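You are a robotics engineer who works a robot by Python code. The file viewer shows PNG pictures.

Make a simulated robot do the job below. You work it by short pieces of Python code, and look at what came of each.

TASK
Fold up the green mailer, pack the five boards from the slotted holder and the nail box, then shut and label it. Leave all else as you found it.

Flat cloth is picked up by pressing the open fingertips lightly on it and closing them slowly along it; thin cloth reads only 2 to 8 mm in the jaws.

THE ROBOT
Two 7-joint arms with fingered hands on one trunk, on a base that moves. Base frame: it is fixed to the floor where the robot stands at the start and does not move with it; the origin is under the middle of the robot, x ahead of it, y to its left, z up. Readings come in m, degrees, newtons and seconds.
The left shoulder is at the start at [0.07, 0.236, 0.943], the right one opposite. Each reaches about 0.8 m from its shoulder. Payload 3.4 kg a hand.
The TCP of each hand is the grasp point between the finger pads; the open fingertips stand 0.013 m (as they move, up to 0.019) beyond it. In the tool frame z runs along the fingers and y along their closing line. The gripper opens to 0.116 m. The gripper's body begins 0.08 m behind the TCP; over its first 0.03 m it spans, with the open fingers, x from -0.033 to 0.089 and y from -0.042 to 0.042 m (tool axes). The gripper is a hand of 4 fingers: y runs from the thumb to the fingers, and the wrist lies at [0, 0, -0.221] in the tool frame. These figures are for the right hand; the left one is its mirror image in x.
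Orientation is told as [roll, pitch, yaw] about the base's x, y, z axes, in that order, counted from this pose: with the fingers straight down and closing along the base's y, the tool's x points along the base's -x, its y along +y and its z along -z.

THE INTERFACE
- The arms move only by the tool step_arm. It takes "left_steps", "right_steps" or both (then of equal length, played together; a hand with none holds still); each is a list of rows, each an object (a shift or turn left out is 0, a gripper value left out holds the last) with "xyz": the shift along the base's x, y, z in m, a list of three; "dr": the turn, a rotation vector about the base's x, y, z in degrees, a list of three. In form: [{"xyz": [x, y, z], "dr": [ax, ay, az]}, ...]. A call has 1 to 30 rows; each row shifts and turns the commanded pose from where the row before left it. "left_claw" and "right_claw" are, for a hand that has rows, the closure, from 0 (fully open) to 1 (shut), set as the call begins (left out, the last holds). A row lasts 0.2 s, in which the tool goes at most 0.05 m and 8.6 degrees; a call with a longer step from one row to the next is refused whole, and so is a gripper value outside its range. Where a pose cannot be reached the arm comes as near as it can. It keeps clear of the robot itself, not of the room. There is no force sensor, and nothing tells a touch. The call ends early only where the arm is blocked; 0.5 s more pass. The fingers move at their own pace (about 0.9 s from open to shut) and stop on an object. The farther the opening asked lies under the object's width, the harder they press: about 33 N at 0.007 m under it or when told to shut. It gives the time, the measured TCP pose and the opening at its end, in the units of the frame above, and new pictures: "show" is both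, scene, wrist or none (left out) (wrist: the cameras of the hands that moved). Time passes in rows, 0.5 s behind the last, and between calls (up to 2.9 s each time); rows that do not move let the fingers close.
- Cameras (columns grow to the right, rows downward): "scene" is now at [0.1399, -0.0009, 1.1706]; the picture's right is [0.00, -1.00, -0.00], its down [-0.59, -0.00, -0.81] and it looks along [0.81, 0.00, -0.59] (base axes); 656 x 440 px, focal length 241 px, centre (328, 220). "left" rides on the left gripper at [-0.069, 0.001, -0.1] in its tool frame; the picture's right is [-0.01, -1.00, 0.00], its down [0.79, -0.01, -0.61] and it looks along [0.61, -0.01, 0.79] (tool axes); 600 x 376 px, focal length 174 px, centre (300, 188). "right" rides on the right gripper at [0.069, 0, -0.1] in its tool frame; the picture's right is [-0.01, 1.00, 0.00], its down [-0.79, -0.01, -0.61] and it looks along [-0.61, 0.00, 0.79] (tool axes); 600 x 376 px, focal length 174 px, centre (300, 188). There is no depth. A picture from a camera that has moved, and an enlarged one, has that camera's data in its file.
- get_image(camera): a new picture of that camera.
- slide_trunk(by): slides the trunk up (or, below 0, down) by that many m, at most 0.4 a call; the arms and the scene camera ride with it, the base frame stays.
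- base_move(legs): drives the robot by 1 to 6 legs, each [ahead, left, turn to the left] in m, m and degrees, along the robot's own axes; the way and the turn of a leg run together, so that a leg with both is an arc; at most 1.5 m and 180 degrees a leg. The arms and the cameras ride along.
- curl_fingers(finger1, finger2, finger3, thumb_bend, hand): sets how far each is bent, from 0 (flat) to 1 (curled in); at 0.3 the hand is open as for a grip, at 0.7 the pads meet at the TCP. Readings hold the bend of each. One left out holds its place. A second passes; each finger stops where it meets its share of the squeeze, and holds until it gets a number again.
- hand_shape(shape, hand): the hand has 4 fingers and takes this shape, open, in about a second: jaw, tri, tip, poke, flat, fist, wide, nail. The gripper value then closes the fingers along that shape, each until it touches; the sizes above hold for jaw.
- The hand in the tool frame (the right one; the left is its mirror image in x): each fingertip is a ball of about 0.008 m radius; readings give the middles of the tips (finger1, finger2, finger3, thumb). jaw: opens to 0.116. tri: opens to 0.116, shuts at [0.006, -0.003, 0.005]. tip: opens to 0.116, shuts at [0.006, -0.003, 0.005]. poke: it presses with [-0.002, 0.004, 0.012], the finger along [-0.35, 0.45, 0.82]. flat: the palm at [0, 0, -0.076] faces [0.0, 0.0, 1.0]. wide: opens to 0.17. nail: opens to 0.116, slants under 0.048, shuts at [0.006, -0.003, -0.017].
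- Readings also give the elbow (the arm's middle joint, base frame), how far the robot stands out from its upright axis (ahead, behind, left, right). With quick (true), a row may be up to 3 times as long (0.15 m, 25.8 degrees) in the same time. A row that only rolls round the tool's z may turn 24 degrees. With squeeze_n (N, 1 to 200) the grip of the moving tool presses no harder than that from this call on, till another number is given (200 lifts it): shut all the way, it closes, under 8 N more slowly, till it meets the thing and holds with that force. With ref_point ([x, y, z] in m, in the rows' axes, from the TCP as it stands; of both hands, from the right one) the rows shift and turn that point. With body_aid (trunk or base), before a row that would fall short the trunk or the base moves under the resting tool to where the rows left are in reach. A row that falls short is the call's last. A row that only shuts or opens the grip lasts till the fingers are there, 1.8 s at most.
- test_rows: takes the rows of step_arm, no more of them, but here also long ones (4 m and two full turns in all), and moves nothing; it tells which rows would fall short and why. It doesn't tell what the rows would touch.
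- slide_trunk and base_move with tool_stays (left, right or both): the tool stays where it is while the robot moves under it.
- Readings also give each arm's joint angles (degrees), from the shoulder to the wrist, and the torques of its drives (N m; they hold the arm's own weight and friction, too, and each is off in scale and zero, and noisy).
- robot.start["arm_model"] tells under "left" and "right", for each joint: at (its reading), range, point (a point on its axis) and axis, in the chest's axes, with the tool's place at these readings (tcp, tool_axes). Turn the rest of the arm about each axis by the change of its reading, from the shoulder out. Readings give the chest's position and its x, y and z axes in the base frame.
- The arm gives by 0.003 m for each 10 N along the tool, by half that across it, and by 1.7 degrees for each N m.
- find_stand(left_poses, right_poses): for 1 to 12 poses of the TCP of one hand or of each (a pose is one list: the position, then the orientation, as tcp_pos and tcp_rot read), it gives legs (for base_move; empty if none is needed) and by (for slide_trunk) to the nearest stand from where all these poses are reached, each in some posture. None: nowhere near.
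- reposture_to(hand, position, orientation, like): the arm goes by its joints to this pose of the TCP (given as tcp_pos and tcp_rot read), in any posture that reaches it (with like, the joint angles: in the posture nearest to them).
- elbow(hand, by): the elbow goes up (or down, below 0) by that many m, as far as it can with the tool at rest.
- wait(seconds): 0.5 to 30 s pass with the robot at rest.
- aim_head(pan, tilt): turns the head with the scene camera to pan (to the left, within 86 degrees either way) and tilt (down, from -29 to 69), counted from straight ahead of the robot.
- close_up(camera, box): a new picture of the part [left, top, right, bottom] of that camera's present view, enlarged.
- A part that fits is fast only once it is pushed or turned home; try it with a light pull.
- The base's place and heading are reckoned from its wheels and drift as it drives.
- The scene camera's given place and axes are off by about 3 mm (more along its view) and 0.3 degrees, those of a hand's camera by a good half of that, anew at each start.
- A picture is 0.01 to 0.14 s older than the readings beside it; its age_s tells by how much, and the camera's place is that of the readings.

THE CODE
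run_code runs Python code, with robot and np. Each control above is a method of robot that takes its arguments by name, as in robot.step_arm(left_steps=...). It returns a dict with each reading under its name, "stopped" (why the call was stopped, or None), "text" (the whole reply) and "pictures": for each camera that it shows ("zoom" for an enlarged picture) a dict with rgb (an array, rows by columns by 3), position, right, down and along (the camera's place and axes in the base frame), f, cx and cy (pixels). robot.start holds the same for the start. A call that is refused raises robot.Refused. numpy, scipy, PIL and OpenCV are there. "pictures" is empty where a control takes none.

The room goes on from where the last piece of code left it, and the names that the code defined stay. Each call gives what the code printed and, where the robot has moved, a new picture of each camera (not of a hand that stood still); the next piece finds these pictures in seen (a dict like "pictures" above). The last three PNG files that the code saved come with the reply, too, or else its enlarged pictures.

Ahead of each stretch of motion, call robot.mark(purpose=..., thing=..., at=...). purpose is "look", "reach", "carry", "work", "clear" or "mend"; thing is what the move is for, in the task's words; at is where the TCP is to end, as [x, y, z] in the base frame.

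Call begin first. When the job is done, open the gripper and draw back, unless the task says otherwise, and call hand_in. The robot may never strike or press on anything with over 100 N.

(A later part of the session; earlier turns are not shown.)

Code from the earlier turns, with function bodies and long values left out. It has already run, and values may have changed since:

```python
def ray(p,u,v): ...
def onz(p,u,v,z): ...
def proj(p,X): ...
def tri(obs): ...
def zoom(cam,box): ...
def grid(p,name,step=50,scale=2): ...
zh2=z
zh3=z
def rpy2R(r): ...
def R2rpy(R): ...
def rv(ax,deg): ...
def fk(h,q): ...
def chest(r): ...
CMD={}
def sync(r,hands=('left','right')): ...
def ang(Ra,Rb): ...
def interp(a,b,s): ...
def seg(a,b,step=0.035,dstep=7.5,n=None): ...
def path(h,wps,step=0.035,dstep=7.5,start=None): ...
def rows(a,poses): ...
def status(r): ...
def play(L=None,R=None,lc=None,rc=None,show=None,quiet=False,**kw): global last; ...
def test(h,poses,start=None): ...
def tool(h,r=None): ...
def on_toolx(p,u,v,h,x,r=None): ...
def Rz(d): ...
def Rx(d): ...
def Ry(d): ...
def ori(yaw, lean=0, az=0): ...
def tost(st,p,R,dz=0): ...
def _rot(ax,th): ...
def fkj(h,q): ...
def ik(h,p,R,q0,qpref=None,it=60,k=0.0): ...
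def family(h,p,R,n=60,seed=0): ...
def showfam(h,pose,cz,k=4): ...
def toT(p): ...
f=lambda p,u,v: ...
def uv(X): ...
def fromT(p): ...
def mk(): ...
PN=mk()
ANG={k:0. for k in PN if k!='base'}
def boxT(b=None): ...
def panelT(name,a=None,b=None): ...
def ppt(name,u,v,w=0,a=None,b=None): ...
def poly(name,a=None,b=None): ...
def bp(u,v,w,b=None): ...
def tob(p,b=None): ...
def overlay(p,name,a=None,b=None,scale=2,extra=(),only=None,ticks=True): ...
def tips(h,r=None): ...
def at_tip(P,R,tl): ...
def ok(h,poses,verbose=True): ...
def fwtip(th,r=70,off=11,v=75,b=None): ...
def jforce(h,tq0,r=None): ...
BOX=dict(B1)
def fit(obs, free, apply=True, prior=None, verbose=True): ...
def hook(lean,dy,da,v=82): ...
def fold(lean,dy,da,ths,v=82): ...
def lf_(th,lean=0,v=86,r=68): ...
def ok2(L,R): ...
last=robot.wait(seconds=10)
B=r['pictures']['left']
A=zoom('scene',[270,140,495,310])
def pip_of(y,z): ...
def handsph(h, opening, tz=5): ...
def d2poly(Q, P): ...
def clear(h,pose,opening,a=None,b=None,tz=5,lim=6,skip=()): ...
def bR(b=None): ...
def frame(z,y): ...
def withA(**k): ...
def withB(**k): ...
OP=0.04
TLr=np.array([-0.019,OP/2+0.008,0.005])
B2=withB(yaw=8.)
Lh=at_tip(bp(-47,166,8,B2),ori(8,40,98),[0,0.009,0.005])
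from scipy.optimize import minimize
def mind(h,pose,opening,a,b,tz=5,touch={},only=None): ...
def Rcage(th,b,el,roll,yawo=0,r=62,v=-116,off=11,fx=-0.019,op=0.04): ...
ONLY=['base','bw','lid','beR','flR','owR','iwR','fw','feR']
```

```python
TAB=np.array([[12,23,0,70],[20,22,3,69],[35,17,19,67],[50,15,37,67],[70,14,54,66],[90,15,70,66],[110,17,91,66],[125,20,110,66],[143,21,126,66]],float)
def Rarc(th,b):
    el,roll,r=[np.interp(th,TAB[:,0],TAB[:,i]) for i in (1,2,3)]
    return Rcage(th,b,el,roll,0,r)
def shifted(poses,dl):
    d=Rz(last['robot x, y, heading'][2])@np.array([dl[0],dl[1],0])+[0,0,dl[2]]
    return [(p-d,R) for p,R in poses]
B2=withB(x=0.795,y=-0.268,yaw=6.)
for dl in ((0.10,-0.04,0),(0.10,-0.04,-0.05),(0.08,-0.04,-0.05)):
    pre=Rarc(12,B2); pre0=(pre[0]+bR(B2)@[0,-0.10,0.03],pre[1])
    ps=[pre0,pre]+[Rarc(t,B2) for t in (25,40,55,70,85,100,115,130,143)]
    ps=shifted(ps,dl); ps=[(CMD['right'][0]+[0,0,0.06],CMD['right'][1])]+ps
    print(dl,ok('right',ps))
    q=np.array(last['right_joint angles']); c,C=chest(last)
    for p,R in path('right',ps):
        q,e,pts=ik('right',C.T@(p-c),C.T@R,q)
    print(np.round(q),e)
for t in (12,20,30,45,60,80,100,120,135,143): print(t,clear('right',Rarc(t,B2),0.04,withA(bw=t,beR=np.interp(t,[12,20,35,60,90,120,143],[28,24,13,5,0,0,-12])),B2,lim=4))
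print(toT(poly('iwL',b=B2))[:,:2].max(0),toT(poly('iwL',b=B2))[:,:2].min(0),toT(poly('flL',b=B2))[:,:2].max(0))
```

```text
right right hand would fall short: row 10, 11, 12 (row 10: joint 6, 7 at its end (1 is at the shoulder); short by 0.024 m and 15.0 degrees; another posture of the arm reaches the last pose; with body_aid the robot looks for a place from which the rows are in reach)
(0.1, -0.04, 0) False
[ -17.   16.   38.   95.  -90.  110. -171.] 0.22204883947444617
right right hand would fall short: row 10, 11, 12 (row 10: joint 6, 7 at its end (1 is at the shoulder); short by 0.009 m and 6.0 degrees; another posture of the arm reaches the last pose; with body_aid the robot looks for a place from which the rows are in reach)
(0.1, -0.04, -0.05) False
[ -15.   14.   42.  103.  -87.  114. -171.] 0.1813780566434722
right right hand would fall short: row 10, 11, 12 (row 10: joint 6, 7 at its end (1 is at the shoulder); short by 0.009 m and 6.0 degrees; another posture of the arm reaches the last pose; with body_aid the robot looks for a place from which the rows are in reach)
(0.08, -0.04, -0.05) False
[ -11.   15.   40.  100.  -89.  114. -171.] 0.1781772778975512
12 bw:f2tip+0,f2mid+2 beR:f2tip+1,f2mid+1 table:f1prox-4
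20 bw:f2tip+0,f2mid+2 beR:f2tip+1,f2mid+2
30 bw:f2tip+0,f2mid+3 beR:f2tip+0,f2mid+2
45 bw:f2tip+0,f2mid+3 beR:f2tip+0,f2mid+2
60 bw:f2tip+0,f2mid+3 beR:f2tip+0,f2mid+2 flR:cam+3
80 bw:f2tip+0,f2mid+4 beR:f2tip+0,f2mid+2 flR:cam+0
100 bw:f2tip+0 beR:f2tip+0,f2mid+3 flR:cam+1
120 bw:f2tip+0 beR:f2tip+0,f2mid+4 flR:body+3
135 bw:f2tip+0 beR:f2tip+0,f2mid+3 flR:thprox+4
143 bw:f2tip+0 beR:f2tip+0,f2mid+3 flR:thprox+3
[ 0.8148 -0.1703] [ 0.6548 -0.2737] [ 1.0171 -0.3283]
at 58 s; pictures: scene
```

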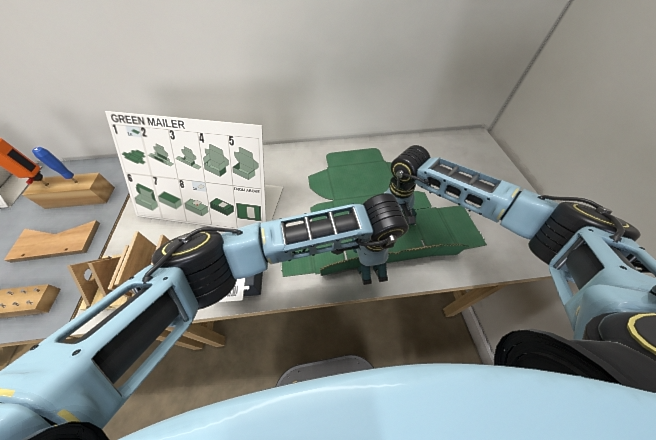

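```python
c,C=chest(last)
for dl in ((0.10,-0.04,0),(0.07,-0.04,-0.05)):
  print('stand',dl)
  for th in (15,80,110,143):
    p,R=shifted([Rarc(th,B2)],dl)[0]
    f=family('right',C.T@(p-c),C.T@R,n=30); print(th,len(f),[(np.round(f[i][0]).astype(int).tolist(),np.round(f[i][1][3],2).tolist()) for i in (0,-1)] if f else '')
for el,roll,yo,r,v in ((21,126,0,66,-116),(21,112,0,66,-116),(25,112,0,66,-120),(30,115,0,62,-120),(25,110,-10,66,-120),(30,105,-10,66,-122),(40,115,0,62,-116),(45,120,0,62,-110),(50,125,0,60,-110)):
    print(el,roll,yo,r,v,clear('right',Rcage(143,B2,el,roll,yo,r,v),0.04,withA(bw=143,beR=-12),B2,lim=4))
```

```text
stand (0.1, -0.04, 0)
15 23 [([28, 17, 41, 50, -126, 114, -112], [0.21, -0.33, -0.22]), ([62, 58, -111, 50, 3, 75, -132], [0.21, -0.45, -0.09])]
80 18 [([3, 19, 35, 81, -90, 114, -155], [0.1, -0.34, -0.25]), ([89, 16, 142, 81, 90, 114, 124], [0.32, -0.33, -0.03])]
110 9 [([-22, 40, 20, 91, -63, 90, 171], [0.02, -0.42, -0.2]), ([88, 13, 139, 91, 89, 114, 86], [0.33, -0.32, -0.03])]
143 17 [([-19, 19, 35, 95, -86, 106, 138], [0.01, -0.34, -0.25]), ([82, 88, -138, 95, -1, 60, 92], [0.09, -0.51, -0.02])]
stand (0.07, -0.04, -0.05)
15 23 [([32, 19, 35, 52, -120, 114, -103], [0.22, -0.34, -0.2]), ([78, 12, 127, 52, 116, 113, -147], [0.32, -0.31, -0.07])]
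80 17 [([8, 21, 33, 83, -88, 114, -146], [0.13, -0.35, -0.24]), ([98, 16, 141, 83, 87, 113, 130], [0.33, -0.33, 0.02])]
110 8 [([-25, 58, 14, 94, -45, 78, 171], [0.04, -0.47, -0.14]), ([98, 12, 137, 94, 86, 114, 92], [0.33, -0.31, 0.02])]
143 13 [([-17, 24, 33, 99, -81, 105, 148], [0.02, -0.36, -0.24]), ([91, 9, 135, 99, 89, 114, 50], [0.34, -0.3, -0.01])]
21 126 0 66 -116 bw:f2tip+0 beR:f2tip+0,f2mid+3 flR:thprox+3
21 112 0 66 -116 bw:f2tip+0 beR:f2tip+0,f2mid+3 flR:thprox-10
25 112 0 66 -120 bw:f2tip+1 beR:f2tip-1,f2mid+2 flR:thprox-11
30 115 0 62 -120 bw:f2tip+1 beR:f2tip-1,f2mid+3 flR:thprox-9
25 110 -10 66 -120 bw:f2tip+1 beR:f2tip-1,f2mid+2 flR:thprox-11,body-9
30 105 -10 66 -122 bw:f2tip+1 beR:f2tip-1,f2mid+1 flR:thprox-10,body-5
40 115 0 62 -116 bw:f2tip+0 beR:f2tip+0 flR:f3prox+2,thmid-1,thprox-9
45 120 0 62 -110 bw:f2tip+0 beR:f2tip+2 flR:f3prox-5,thmid-1,thprox-9
50 125 0 60 -110 bw:f2tip+0 beR:f2tip+2 flR:f3prox-8,thmid-1,thprox-10
at 58 s; pictures: none, as the robot has not moved
```

```python
def Rcage(th,b,el,roll,yawo=0,r=62,v=-116,off=11,op=0.04):
    z=Rz(yawo)@np.array([0,np.cos(np.radians(el)),-np.sin(np.radians(el))])
    y=-np.array([np.sin(np.radians(roll)),0,-np.cos(np.radians(roll))])
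    return at_tip(ppt('bw',80+r,v,-off,withA(bw=th),b),bR(b)@frame(z,y),[0.019,-(op/2+0.008),0.005])
TAB=np.array([[12,21,0,70],[20,21,3,69],[35,17,19,67],[50,15,37,67],[70,15,54,66],[90,16,72,66],[110,18,93,66],[125,20,110,66],[143,21,127,66]],float)
B2=withB(x=0.812,y=-0.262,yaw=13.)
for t in (12,20,30,45,60,80,100,120,135,143): print(t,clear('right',Rarc(t,B2),0.04,withA(bw=t,beR=np.interp(t,[12,20,35,60,90,120,143],[28,24,13,5,0,0,-12])),B2,lim=5))
for dl in ((0.11,-0.04,0),(0.11,-0.04,-0.05)):
    pre=Rarc(12,B2); pre0=(pre[0]+bR(B2)@[0,-0.10,0.02],pre[1])
    ps=[pre0,pre]+[Rarc(t,B2) for t in (25,40,55,70,85,100,115,130,143)]
    ps=shifted(ps,dl); ps=[(CMD['right'][0]+[0,0,0.06],CMD['right'][1])]+ps
    print(dl,ok('right',ps))
    d=Rz(18.6)@np.array([dl[0],dl[1],0])+[0,0,dl[2]]
    for p,R in (ps[1],ps[2],ps[6],ps[9],ps[-1]):
        f=[o for o in family('right',C.T@(p-c),C.T@R,n=25) if o[0][2]<60]
        print(len(f),[(np.round(f[i][0]).astype(int).tolist(),np.round(toT(c+C@f[i][1][3]+d),2).tolist()) for i in (0,-1)] if f else '')
```

```text
12 bw:thtip+0,thmid+2 beR:thtip+1,thmid+2 table:f3prox-5
20 bw:thtip+0,thmid+2 beR:thtip+1,thmid+2 table:thprox+4
30 bw:thtip+0,thmid+3 beR:thtip+0,thmid+2,thprox+4
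45 bw:thtip+0,thmid+3 beR:thtip+0,thmid+2,thprox+4
60 bw:thtip+0,thmid+3 beR:thtip+0,thmid+2,thprox+5
80 bw:thtip+0,thmid+4 beR:thtip+0,thmid+2
100 bw:thtip+0,thmid+4 beR:thtip+0,thmid+3 flR:body+3
120 bw:thtip+0,thmid+5 beR:thtip+0,thmid+4 flR:body+3
135 bw:thtip+0 beR:thtip+0,thmid+3 flR:f2prox+4
143 bw:thtip+0 beR:thtip+0,thmid+3 flR:f2prox+4
right right hand would fall short: row 2, 3 (row 2: the arm is stretched; short by 0.023 m and 11.0 degrees; another posture of the arm reaches the last pose; with body_aid the robot looks for a place from which the rows are in reach)
(0.11, -0.04, 0) False
0 
14 [([48, 32, -27, 12, -73, 100, 55], [0.65, -0.66, 1.07]), ([56, 35, -103, 11, -2, 97, 50], [0.65, -0.66, 1.07])]
15 [([13, 26, 23, 66, -89, 113, 28], [0.53, -0.66, 0.98]), ([74, 66, -123, 66, 6, 79, -9], [0.58, -0.76, 1.16])]
18 [([-3, 23, 30, 84, -88, 114, -13], [0.46, -0.65, 0.97]), ([87, 78, -138, 84, 1, 70, -56], [0.53, -0.79, 1.19])]
18 [([-9, 20, 32, 86, -91, 114, -45], [0.44, -0.64, 0.96]), ([89, 78, -146, 86, 2, 67, -90], [0.53, -0.79, 1.19])]
right right hand would fall short: row 2 (row 2: the arm is stretched; short by 0.011 m and 5.0 degrees; another posture of the arm reaches the last pose; with body_aid the robot looks for a place from which the rows are in reach)
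(0.11, -0.04, -0.05) False
0 
12 [([32, 31, 5, 44, -91, 106, 75], [0.6, -0.67, 0.98]), ([75, 51, -126, 44, 10, 84, 50], [0.64, -0.72, 1.1])]
15 [([12, 27, 24, 75, -84, 114, 38], [0.53, -0.66, 0.94]), ([81, 74, -120, 75, -1, 77, -1], [0.56, -0.78, 1.13])]
17 [([-4, 25, 31, 93, -81, 114, -4], [0.46, -0.66, 0.92]), ([88, 88, -127, 93, -11, 70, -43], [0.49, -0.8, 1.14])]
10 [([-11, 23, 33, 95, -84, 114, -36], [0.43, -0.65, 0.92]), ([-49, 87, 8, 95, -16, 68, -72], [0.47, -0.8, 1.13])]
at 58 s; pictures: scene
```

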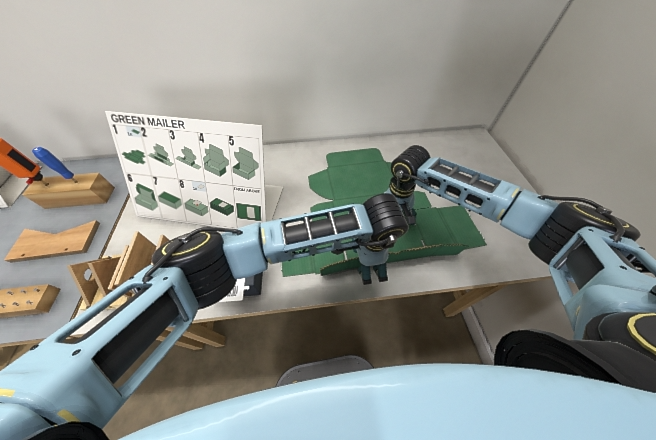

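```python
B2=withB(x=0.808,y=-0.262,yaw=12.)
def Rarc(th,b):
    el,roll,r=[np.interp(th,TAB[:,0],TAB[:,i]) for i in (1,2,3)]
    return Rcage(th,b,el,roll,np.interp(th,[20,60],[-8,0]),r)
dl=(0.13,-0.04,0)
pre=Rarc(20,B2); pre0=(pre[0]+bR(B2)@[-0.015,-0.095,0.01],pre[1])
ps=[(CMD['right'][0]+[0,0,0.06],CMD['right'][1])]+shifted([pre0,pre]+[Rarc(t,B2) for t in (30,40,55,70,85,100,115,130,143)],dl)
g1=ok('right',ps)
Lh=at_tip(bp(-47,166,8,B2),ori(12,40,102),[0,0.009,0.005])
g2=ok('left',shifted([CMD['left'],(CMD['left'][0]+[0,0,0.07],CMD['left'][1]),(Lh[0]+[0,0,0.12],Lh[1]),Lh],dl))
print(g1,g2)
for t in (20,30,45,60): print(t,clear('right',Rarc(t,B2),0.04,withA(bw=t,beR=np.interp(t,[12,20,35,60,90,120,143],[28,24,13,5,0,0,-12])),B2,lim=5))
```

```text
True True
20 bw:thtip+0,thmid+2 beR:thtip+1,thmid+1,thprox-2,body+3 table:thprox+4
30 bw:thtip+0,thmid+2 beR:thtip+0,thmid+1,thprox-2
45 bw:thtip+0,thmid+3 beR:thtip+0,thmid+2,thprox+1
60 bw:thtip+0,thmid+3 beR:thtip+0,thmid+2,thprox+5
at 58 s; pictures: scene
```

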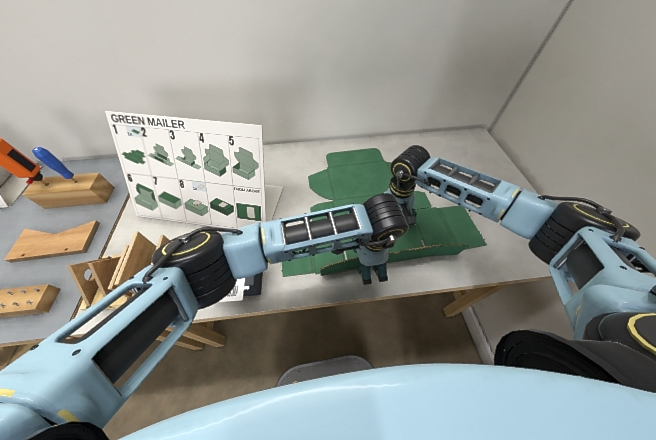

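```python
for k,(a,b) in {'b1 front top':((926,404),(686,402)),'b1 back top':((940,84),(555,629)),'b2 front top':((728,381),(887,407)),'b2 back top':((770,54),(722,644)),'b3 front top':((599,481),(890,352)),'b4 apex':((430,301),(1010,467)),'b5 apex':((256,334),(1147,443))}.items():
    X,res=tri([(zh2,a[0]/2,a[1]/2),(zh3,b[0]/2,b[1]/2)]); print(k,X,toT(X),res)
robot.mark(purpose='reach',thing='green mailer: back wall',at=[float(x) for x in pre0[0]])
r=play(R=path('right',[(CMD['right'][0]+[0,0,0.07],None)]),quiet=True)
last=robot.base_move(legs=[[0.13,-0.04,0]],tool_stays='left')
print(last['stopped'],last['robot x, y, heading'])
status(last); sync(last)
A=zoom('scene',[200,140,520,355]); overlay(A,'a.png')
B=robot.get_image(camera='left')['pictures']['left']; overlay(B,'b.png',only=['base','fw','feL','feR'])
```

```text
b1 front top [0.5513 0.2415 0.9149] [0.5956 0.0864 0.9149] [0.0012 0.0012]
b1 back top [0.6741 0.2745 0.9158] [0.7228 0.0857 0.9158] [0.0012 0.0012]
b2 front top [0.5396 0.2846 0.9389] [0.5958 0.1311 0.9389] [0.0013 0.0013]
b2 back top [0.662  0.3173 0.94  ] [0.7225 0.1301 0.94  ] [0.0013 0.0013]
b3 front top [0.5376 0.3297 0.8996] [0.6059 0.1751 0.8996] [0.0011 0.0011]
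b4 apex [0.5788 0.3868 0.924 ] [0.6607 0.2192 0.924 ] [0.0015 0.0015]
b5 apex [0.5661 0.4282 0.9256] [0.6595 0.2625 0.9256] [0.0012 0.0012]
None [0.4479, -0.1857, 18.3]
t 62.7 stopped None
left [ 0.7043 -0.2146  0.8493] [-6.0, 0.1, 108.0] err mm [ 0.1 -2.  -1.8] deg 0.2 open 0.0416 elb [0.6594, 0.0806, 1.046] q [53.0, -3.9, -95.2, 105.6, -132.3, 99.3, 107.6]
right [ 1.0014 -0.2816  0.8779] [0.2, 0.0, 19.1] err mm [134.4   2.3   0.4] deg 0.3 open 0.1158 elb [0.8074, -0.5215, 1.1115] q [55.6, 50.3, -63.8, 93.2, -111.2, 89.5, 127.2]
chest [0.4498, -0.1873, 1.2116]
at 63 s; pictures: scene, right, a.png, b.png
```

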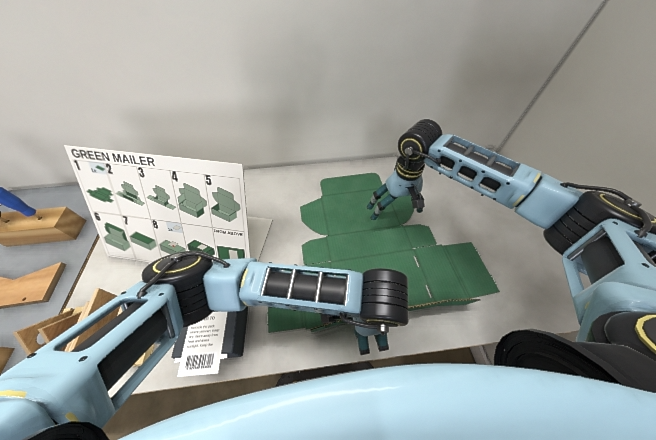

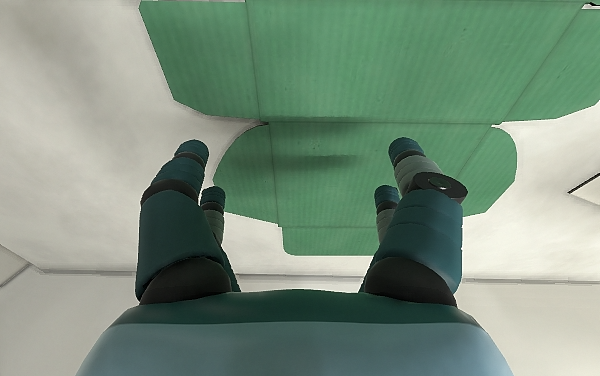

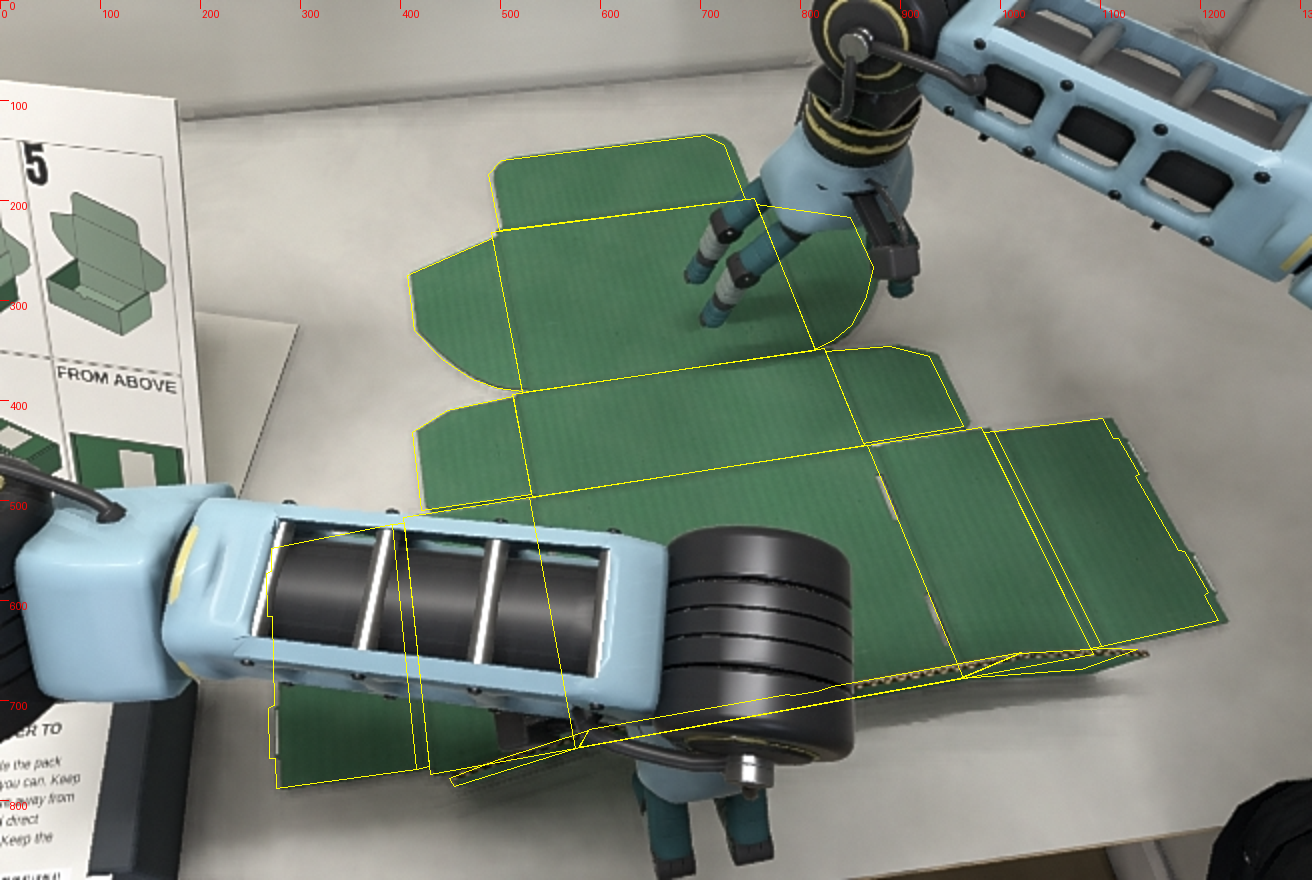

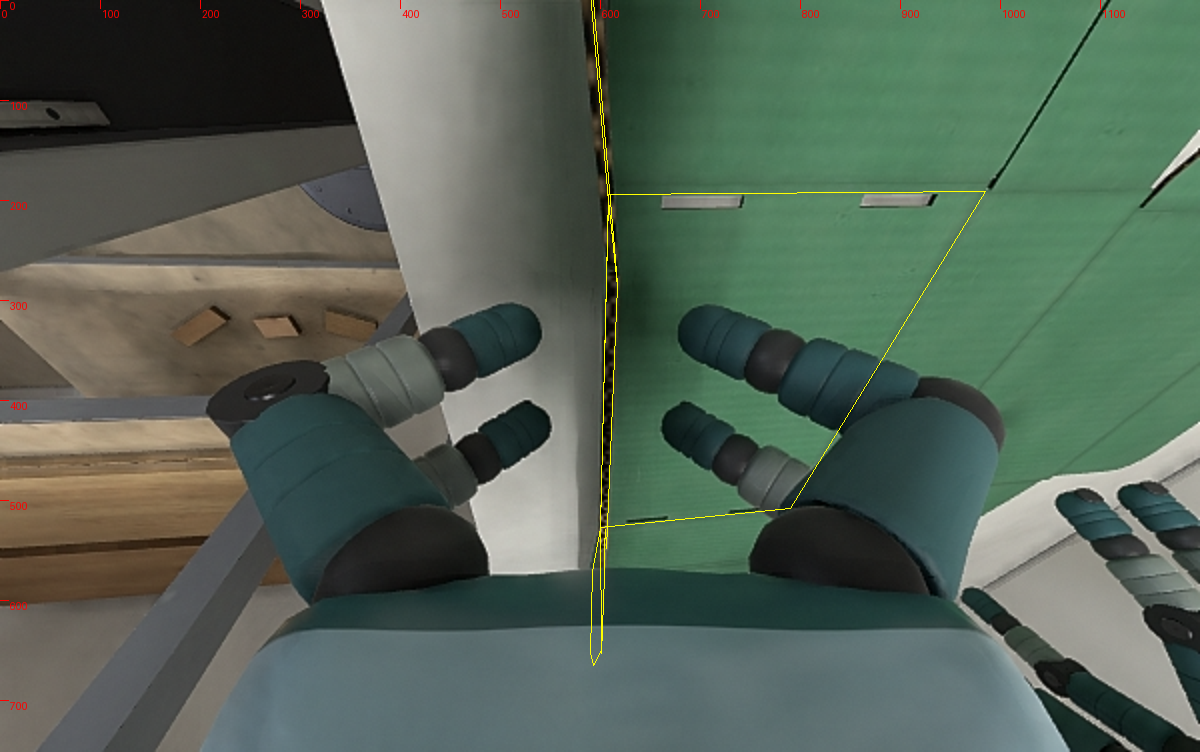

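```python
def rolled(b,deg,vp=190):
    c=dict(b); c['roll']=deg; p=bp(0,vp,-3,b)-Rz(b['yaw'])@Rx(deg)@np.array([0,vp,-3])/1000; c.update(x=p[0],y=p[1],z=p[2]); return c
def carry(pose,b0,b1):
    R0_,t0=boxT(b0); R1,t1=boxT(b1); Q=R1@R0_.T; return (t1+Q@(pose[0]-t0),Q@pose[1])
B2r=rolled(B2,-8)
Lg=CMD['left']; BOXg=dict(BOX)
Lp=[Lg]*5+path('left',[(*carry(Lg,BOX,B2r),0.006)],dstep=1.3)
mid=interp(CMD['right'],pre0,0.6); mid=(mid[0]+[0,0,0.035],mid[1])
Rp=path('right',[mid,pre0],dstep=7)
for i,ps in enumerate(Rp):
    s=clear('right',ps,0.04,b=B2r,lim=8)+' | '+clear('right',ps,0.04,lim=8)
    if len(s)>3: print(i,s)
print('ins',clear('right',pre,0.04,b=B2r,lim=8))
if ok2(Lp,Rp):
    robot.mark(purpose='work',thing='green mailer: tip the blank to get under its back wall',at=[float(x) for x in Lp[-1][0]])
    r=play(L=Lp,R=Rp,lc=1.0,rc=1-0.04/0.116,squeeze_n=25,show='both')
    BOX.update(B2r)
    overlay(r['pictures']['right'],'a.png',extra=tips('right'))
    A=zoom('scene',[250,140,570,355]); overlay(A,'b.png')
    print(r['right_fingertips'],r['left_fingertips'])
```

```text
6 beR:thtip+0,thmid+1 | 
7 beR:thtip-5,thmid+1 | 
9 iwR:cam+1 | 
ins beR:thprox-7,body-1,cam+7 owR:cam+1 roR:cam+2 iwR:cam+3 table:thprox+4
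t 65.6 stopped None
left [ 0.7063 -0.1971  0.8665] [-5.9, 8.0, 102.1] err mm [2.4 1.6 1.8] deg 0.1 open 0.0 elb [0.6514, 0.1339, 1.05] q [54.3, 6.2, -93.4, 116.7, -132.8, 92.7, 102.0]
right [ 1.0011 -0.4351  0.8548] [69.2, -3.0, 5.1] err mm [ 1.6 -1.4 -1.8] deg 0.2 open 0.0397 elb [0.7521, -0.5636, 1.0774] q [30.1, 56.6, -42.4, 37.7, -38.1, 92.9, 56.5]
chest [0.4498, -0.1878, 1.2116]
[[0.0179, 0.0283, 0.0052], [-0.0185, 0.028, 0.0038], [-0.0191, -0.0272, 0.0041], [0.0176, -0.0277, 0.0053]] [[-0.0194, 0.0073, -0.019], [0.0188, 0.0072, -0.0182], [0.0188, -0.0059, -0.0175], [-0.0191, -0.0047, -0.0198]]
at 66 s; pictures: scene, right, left, a.png, b.png
```

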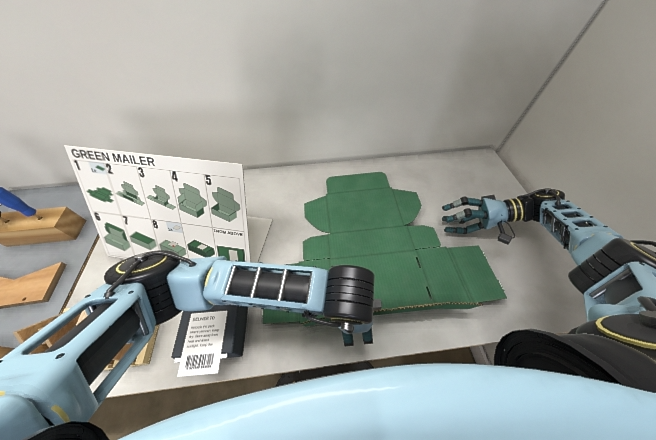

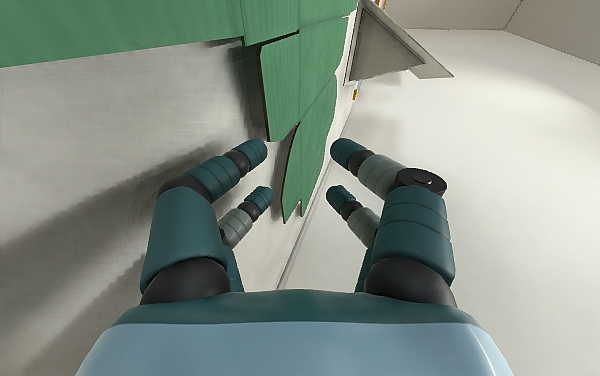

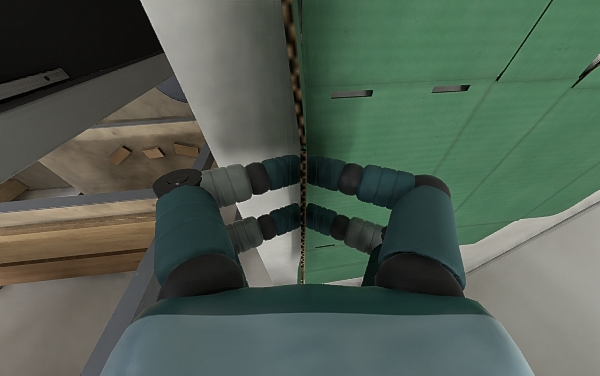

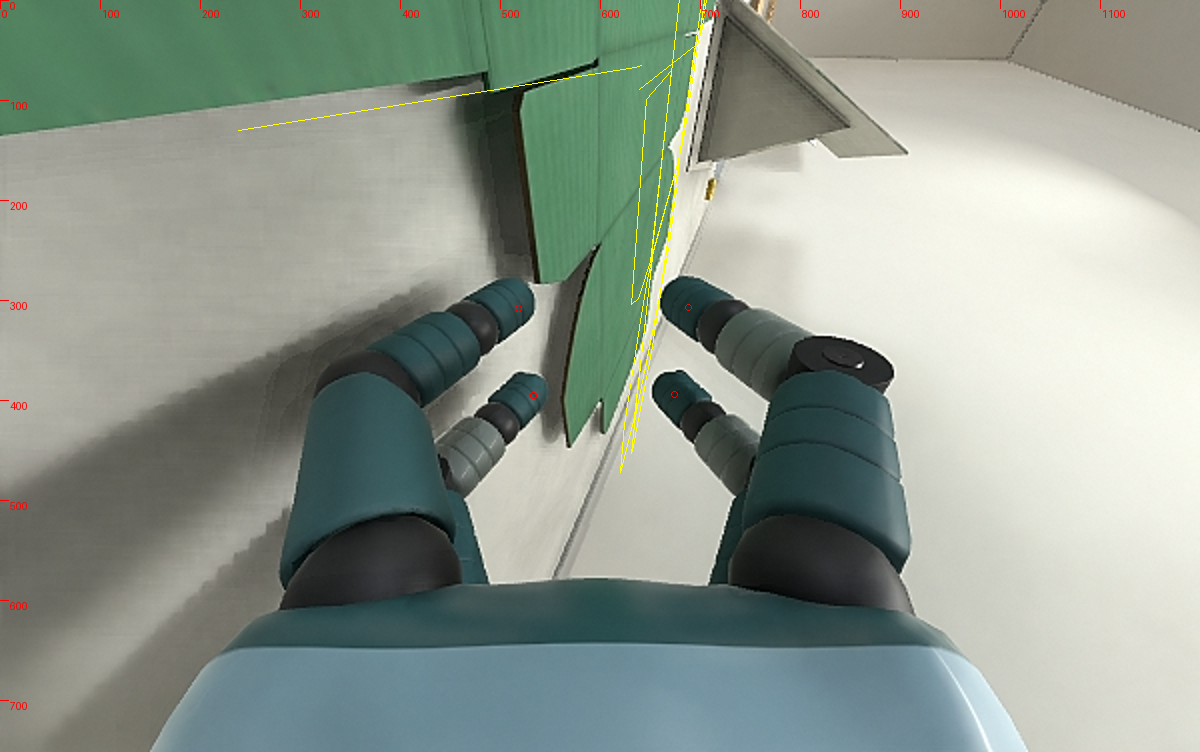

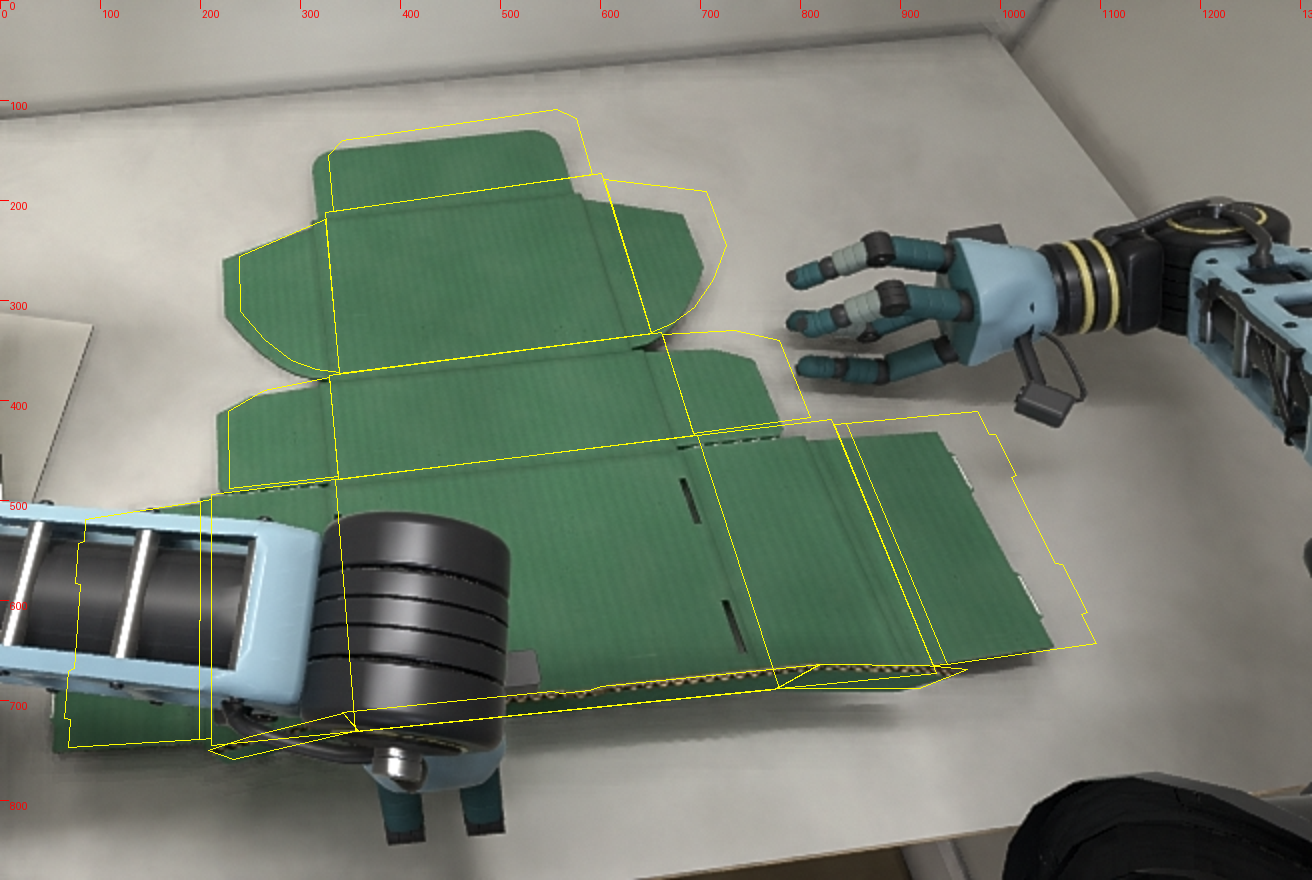

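```python
Br=r['pictures']['right']; Bl=r['pictures']['left']
o=[(A,'iwR',-73,-290.5,1052,648),(A,'iwR',73,-290.5,937,432),(A,'owR',80,-203.5,806,436),(A,'base',80,-117,678,447),(A,'beR',143,-191,754,359),(A,'lid',162,-110,633,349),(A,'lid',315,-110,581,194),(A,'flR',282,-181,682,214),(A,'flL',282,181,223,259),(A,'beL',143,191,217,414),(A,'base',80,117,331,484),(A,'iwL',-73,290.5,53,753),
(Br,'beR',143,-191,539,282),(Br,'beR',86,-191,519,108),(Br,'base',80,-117,597,62),(Br,'lid',162,-110,598,245),(Br,'flR',282,-181,570,445),(Br,'owR',80,-203.5,487,90),
(Bl,'base',80,117,997,160),(Bl,'lid',162,110,1155,163)]
a_,b_=fit(o,['x','y','z','yaw','roll','pitch','bw','lid','owR','beR','flR','owL'],apply=False)
for k,u,v in (('beR',143,-191),('beR',83,-191),('bw',149,-117),('iwR',73,-290),('flR',229,-181),('base',-80,-119),('base',-80,119),('base',80,119)): print(k,u,v,round((ppt(k,u,v,-3,a_,b_)[2]-0.8015)*1000,1))
print(tips('right'))
```

```text
{'x': 0.8073, 'y': -0.2574, 'z': 0.8161, 'yaw': 13.3, 'roll': -1.5, 'pitch': 2.2, 'bw': 0.5, 'lid': 4.0, 'owR': 3.1, 'beR': 1.2, 'flR': -1.2, 'owL': 0.1} res mm [ 0.4  0.6  3.1  5.4  5.9  5.4  1.2  5.   1.7  1.6  1.5  0.4  3.6  4.2
  3.3  2.8  5.1  5.7  8.  11.1]
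beR 143 -191 13.1
beR 83 -191 15.0
bw 149 -117 9.4
iwR 73 -290 25.7
flR 229 -181 11.9
base -80 -119 17.9
base -80 119 11.6
base 80 119 5.3
[[ 0.9807 -0.422   0.8784]
 [ 1.017  -0.4201  0.8806]
 [ 1.022  -0.4391  0.829 ]
 [ 0.9855 -0.4414  0.8261]]
at 66 s; pictures: none, as the robot has not moved
```

```python
R_,t_=panelT('fw',a_,b_); print(np.round((tips('left')-t_)@R_*1000,1))
Z=zoom('left',[220,100,380,290]); grid(Z,'a.png')
print(last['left_joint torques'])
Z=zoom('scene',[320,310,420,360]); grid(Z,'b.png')
```

```text
[[-146.   102.3   -8.7]
 [-149.5   64.2   -9.2]
 [-149.3   64.     3.9]
 [-147.2  101.9    3.2]]
[8.66, -3.59, 5.24, 5.45, -0.32, -0.21, -0.13]
at 66 s; pictures: a.png, b.png
```

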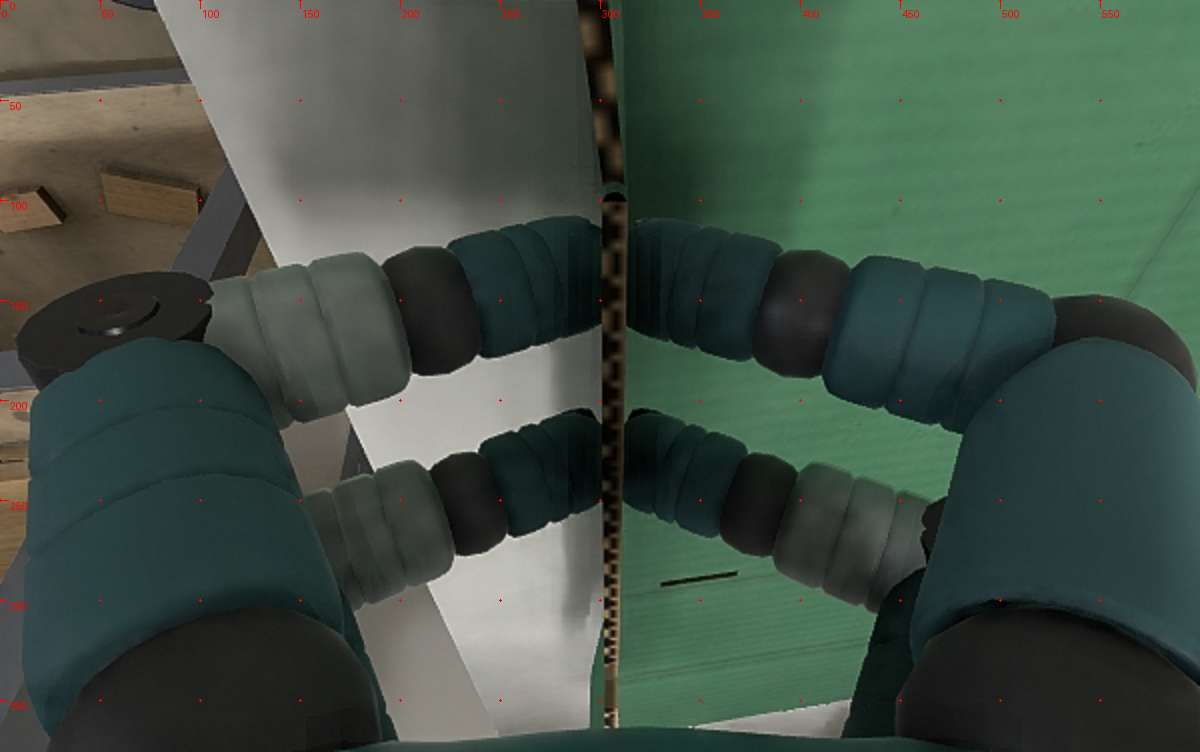

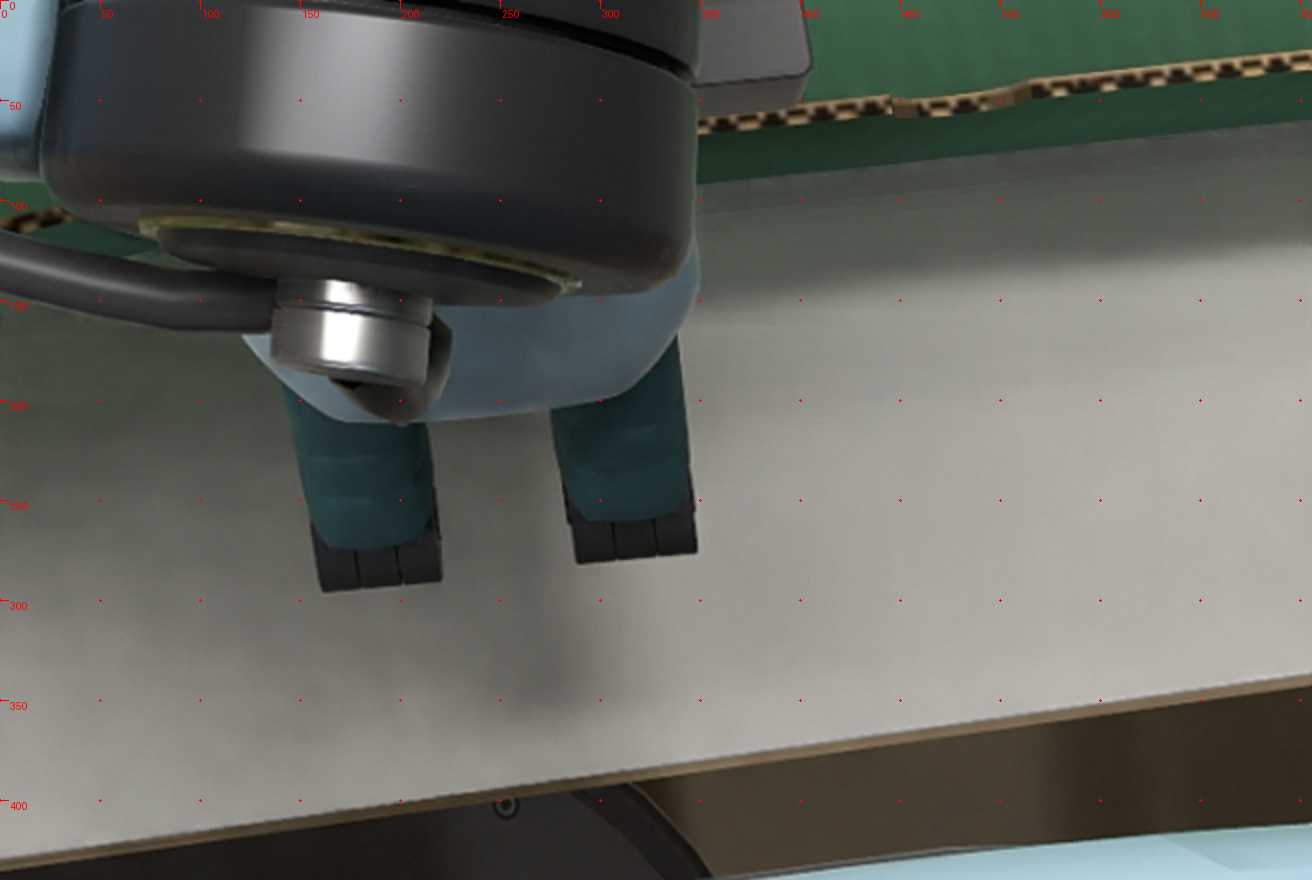

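```python
B2r=rolled(B2,-13.5)
Lp=path('left',[(*carry(Lg,BOXg,B2r),0.006)],dstep=1.5)
if ok('left',Lp):
    r=play(L=Lp,show='both'); Bl=r['pictures']['left']
    Br=robot.get_image(camera='right')['pictures']['right']
    BOX.update(b_); ANG.update(a_); BOX['roll']-=5.5; BOX['z']+=0.018
    overlay(Br,'a.png',extra=tips('right'),only=['beR','flR'])
    A=zoom('scene',[250,140,570,355]); overlay(A,'b.png')
```

```text
t 67.2 stopped None
left [ 0.703  -0.1919  0.875 ] [-6.1, 13.5, 102.1] err mm [0.5 0.4 0.4] deg 0.2 open 0.0 elb [0.6421, 0.156, 1.0522] q [53.7, 11.9, -92.0, 122.3, -134.1, 88.4, 101.5]
right [ 1.0011 -0.4352  0.8548] [69.2, -3.0, 5.1] err mm [ 1.6 -1.5 -1.8] deg 0.2 open 0.0397 elb [0.7521, -0.5636, 1.0774] q [30.1, 56.6, -42.4, 37.7, -38.1, 92.9, 56.5]
chest [0.4501, -0.1859, 1.2121]
at 67 s; pictures: scene, left, a.png, b.png
```

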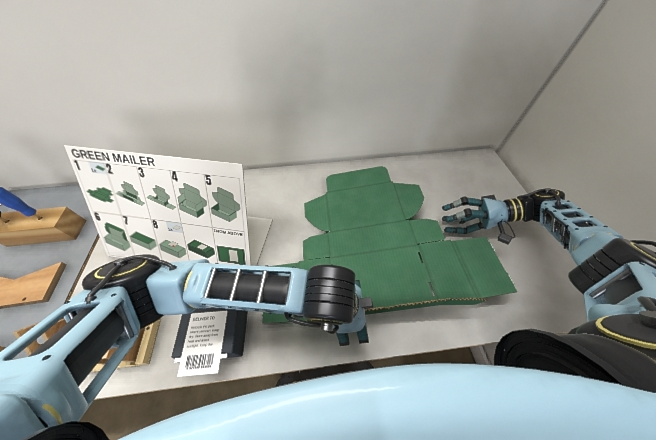

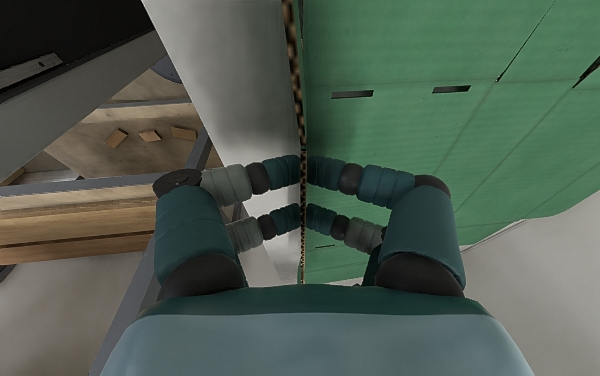

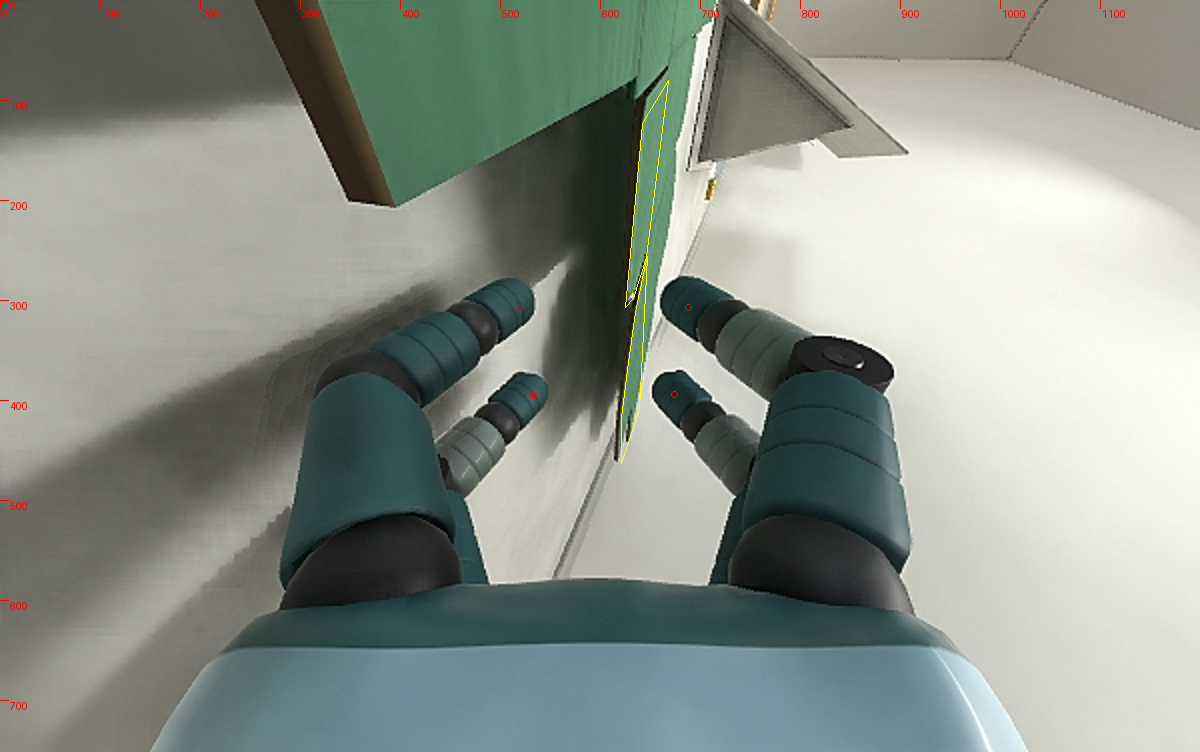

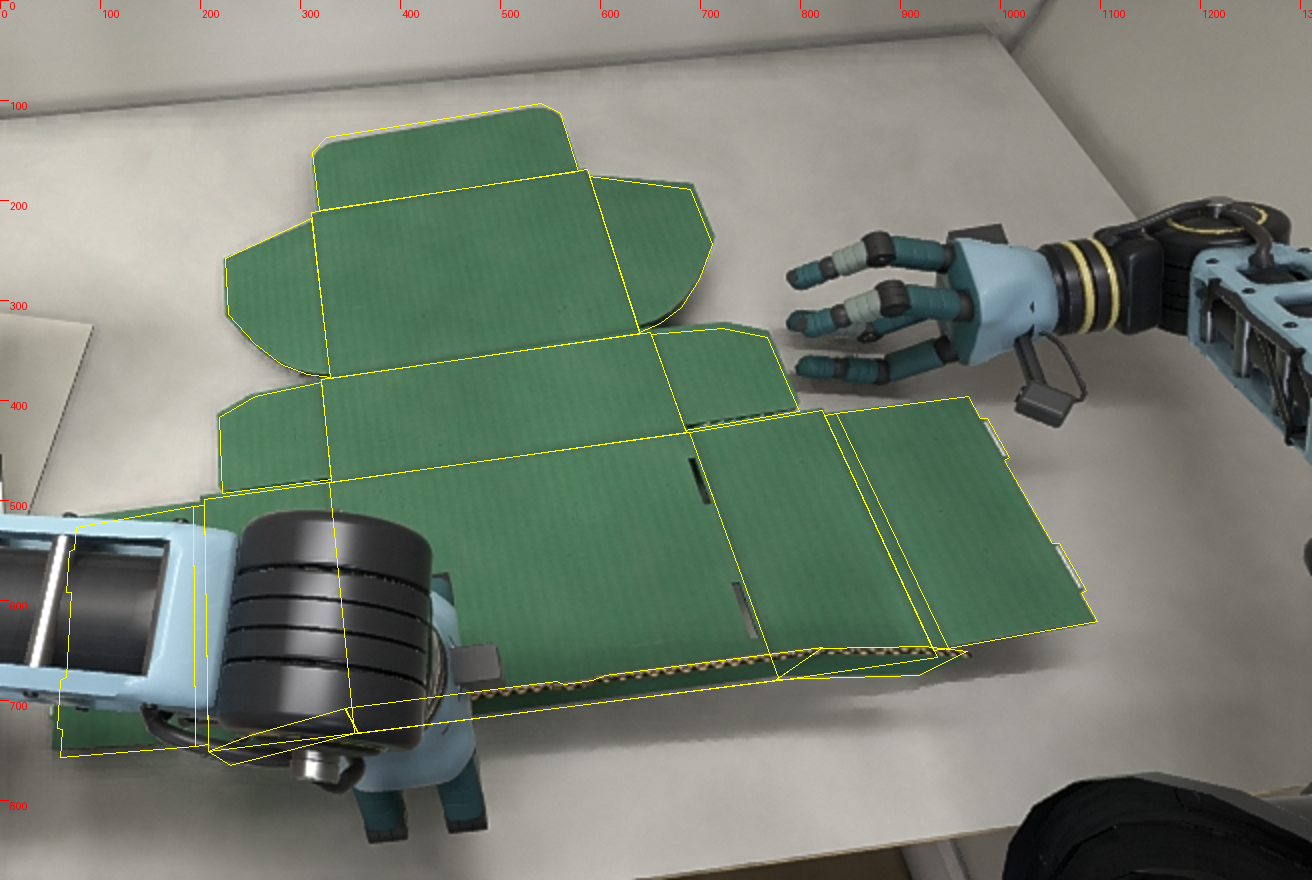

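```python
Bup=dict(BOX); Aup=dict(ANG)
B2=withB(x=0.8072,y=-0.2585,z=0.8045,yaw=13.2,roll=0,pitch=0)
pre=Rarc(20,B2)
Blow=rolled(B2,-4.2)
def mixb(a,b,s): return {k:a[k]+(b[k]-a[k])*s for k in a}
R1=(pre[0]+bR(B2)@[0.004,-0.045,0.004],pre[1])
Rp=seg(CMD['right'],R1,n=3)+seg(R1,pre,n=4)
for i,ps in enumerate(Rp):
    s=max(0,(i-2)/4)
    print(i,clear('right',ps,0.04,withA(owR=1,beR=0+20*s),mixb(Bup,Blow,s),lim=8))
```

```text
0 iwR:cam-1
1 iwR:cam+0
2 iwR:cam+3
3 table:thprox+7
4 flR:f3tip+6,f3mid+6 table:thprox+6
5 bw:thtip+7 beR:thtip+5,thmid+7,thprox+3 flR:f3tip+2,f3mid+3 table:thprox+5
6 bw:thtip-1,thmid+2 lid:f3tip+5 beR:thtip-1,thmid+1,thprox-4,body+2 flR:f3tip-1,f3mid-1 table:thprox+4
at 67 s; pictures: none, as the robot has not moved
```

```python
S_=[0.15,0.3,0.45,0.6,0.75,0.9,1.0]
Rp=seg(CMD['right'],R1,n=3)+seg(R1,pre,n=4)
Rp=[Rp[0]]+Rp[0:]; S_=[0.15]+S_[1:]+[1.0]; Rp[0]=interp(CMD['right'],Rp[1],0.3)
for ps,s in zip(Rp,S_): print(clear('right',ps,0.04,withA(owR=1,beR=20*max(0,2*s-1)),mixb(Bup,Blow,s),lim=5))
Lend=carry(Lg,BOXg,rolled(B2,-7.5)); Lend=(Lend[0]-[0,0,0.008],Lend[1])
Lp=[interp(CMD['left'],Lend,s) for s in S_]
if ok2(Lp,Rp):
    robot.mark(purpose='reach',thing='green mailer: under the back wall',at=[float(x) for x in pre[0]])
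    r=play(L=Lp,R=Rp,show='both')
    BOX.update(Blow); ANG.update(bw=0,lid=0,owR=0,beR=20,flR=0,owL=4)
    overlay(r['pictures']['right'],'a.png',extra=tips('right'),only=['beR','flR','bw'])
    A=zoom('scene',[250,140,570,355]); overlay(A,'b.png')
```

```text
iwR:cam+4



flR:f3tip+2
flR:f3tip+0,f3mid+0
bw:thtip+5 beR:thtip+2,thmid+5,thprox+5 flR:f3tip-1,f3mid-1
bw:thtip-1,thmid+2 beR:thtip-1,thmid+1,thprox-4,body+2 flR:f3tip-1,f3mid-1 table:thprox+4
t 69.2 stopped None
left [ 0.7023 -0.1962  0.8559] [-5.8, 8.0, 103.6] err mm [0.4 1.7 0.1] deg 0.5 open 0.0 elb [0.6481, 0.1307, 1.0484] q [53.3, 6.4, -94.2, 116.2, -134.2, 92.2, 103.3]
right [ 0.9949 -0.3302  0.8478] [69.1, -2.9, 6.2] err mm [-0.3  0.   1.2] deg 0.2 open 0.0403 elb [0.7416, -0.5605, 1.0673] q [25.2, 56.0, -42.9, 58.7, -37.9, 75.4, 64.3]
chest [0.45, -0.1856, 1.2121]
at 69 s; pictures: scene, right, left, a.png, b.png
```

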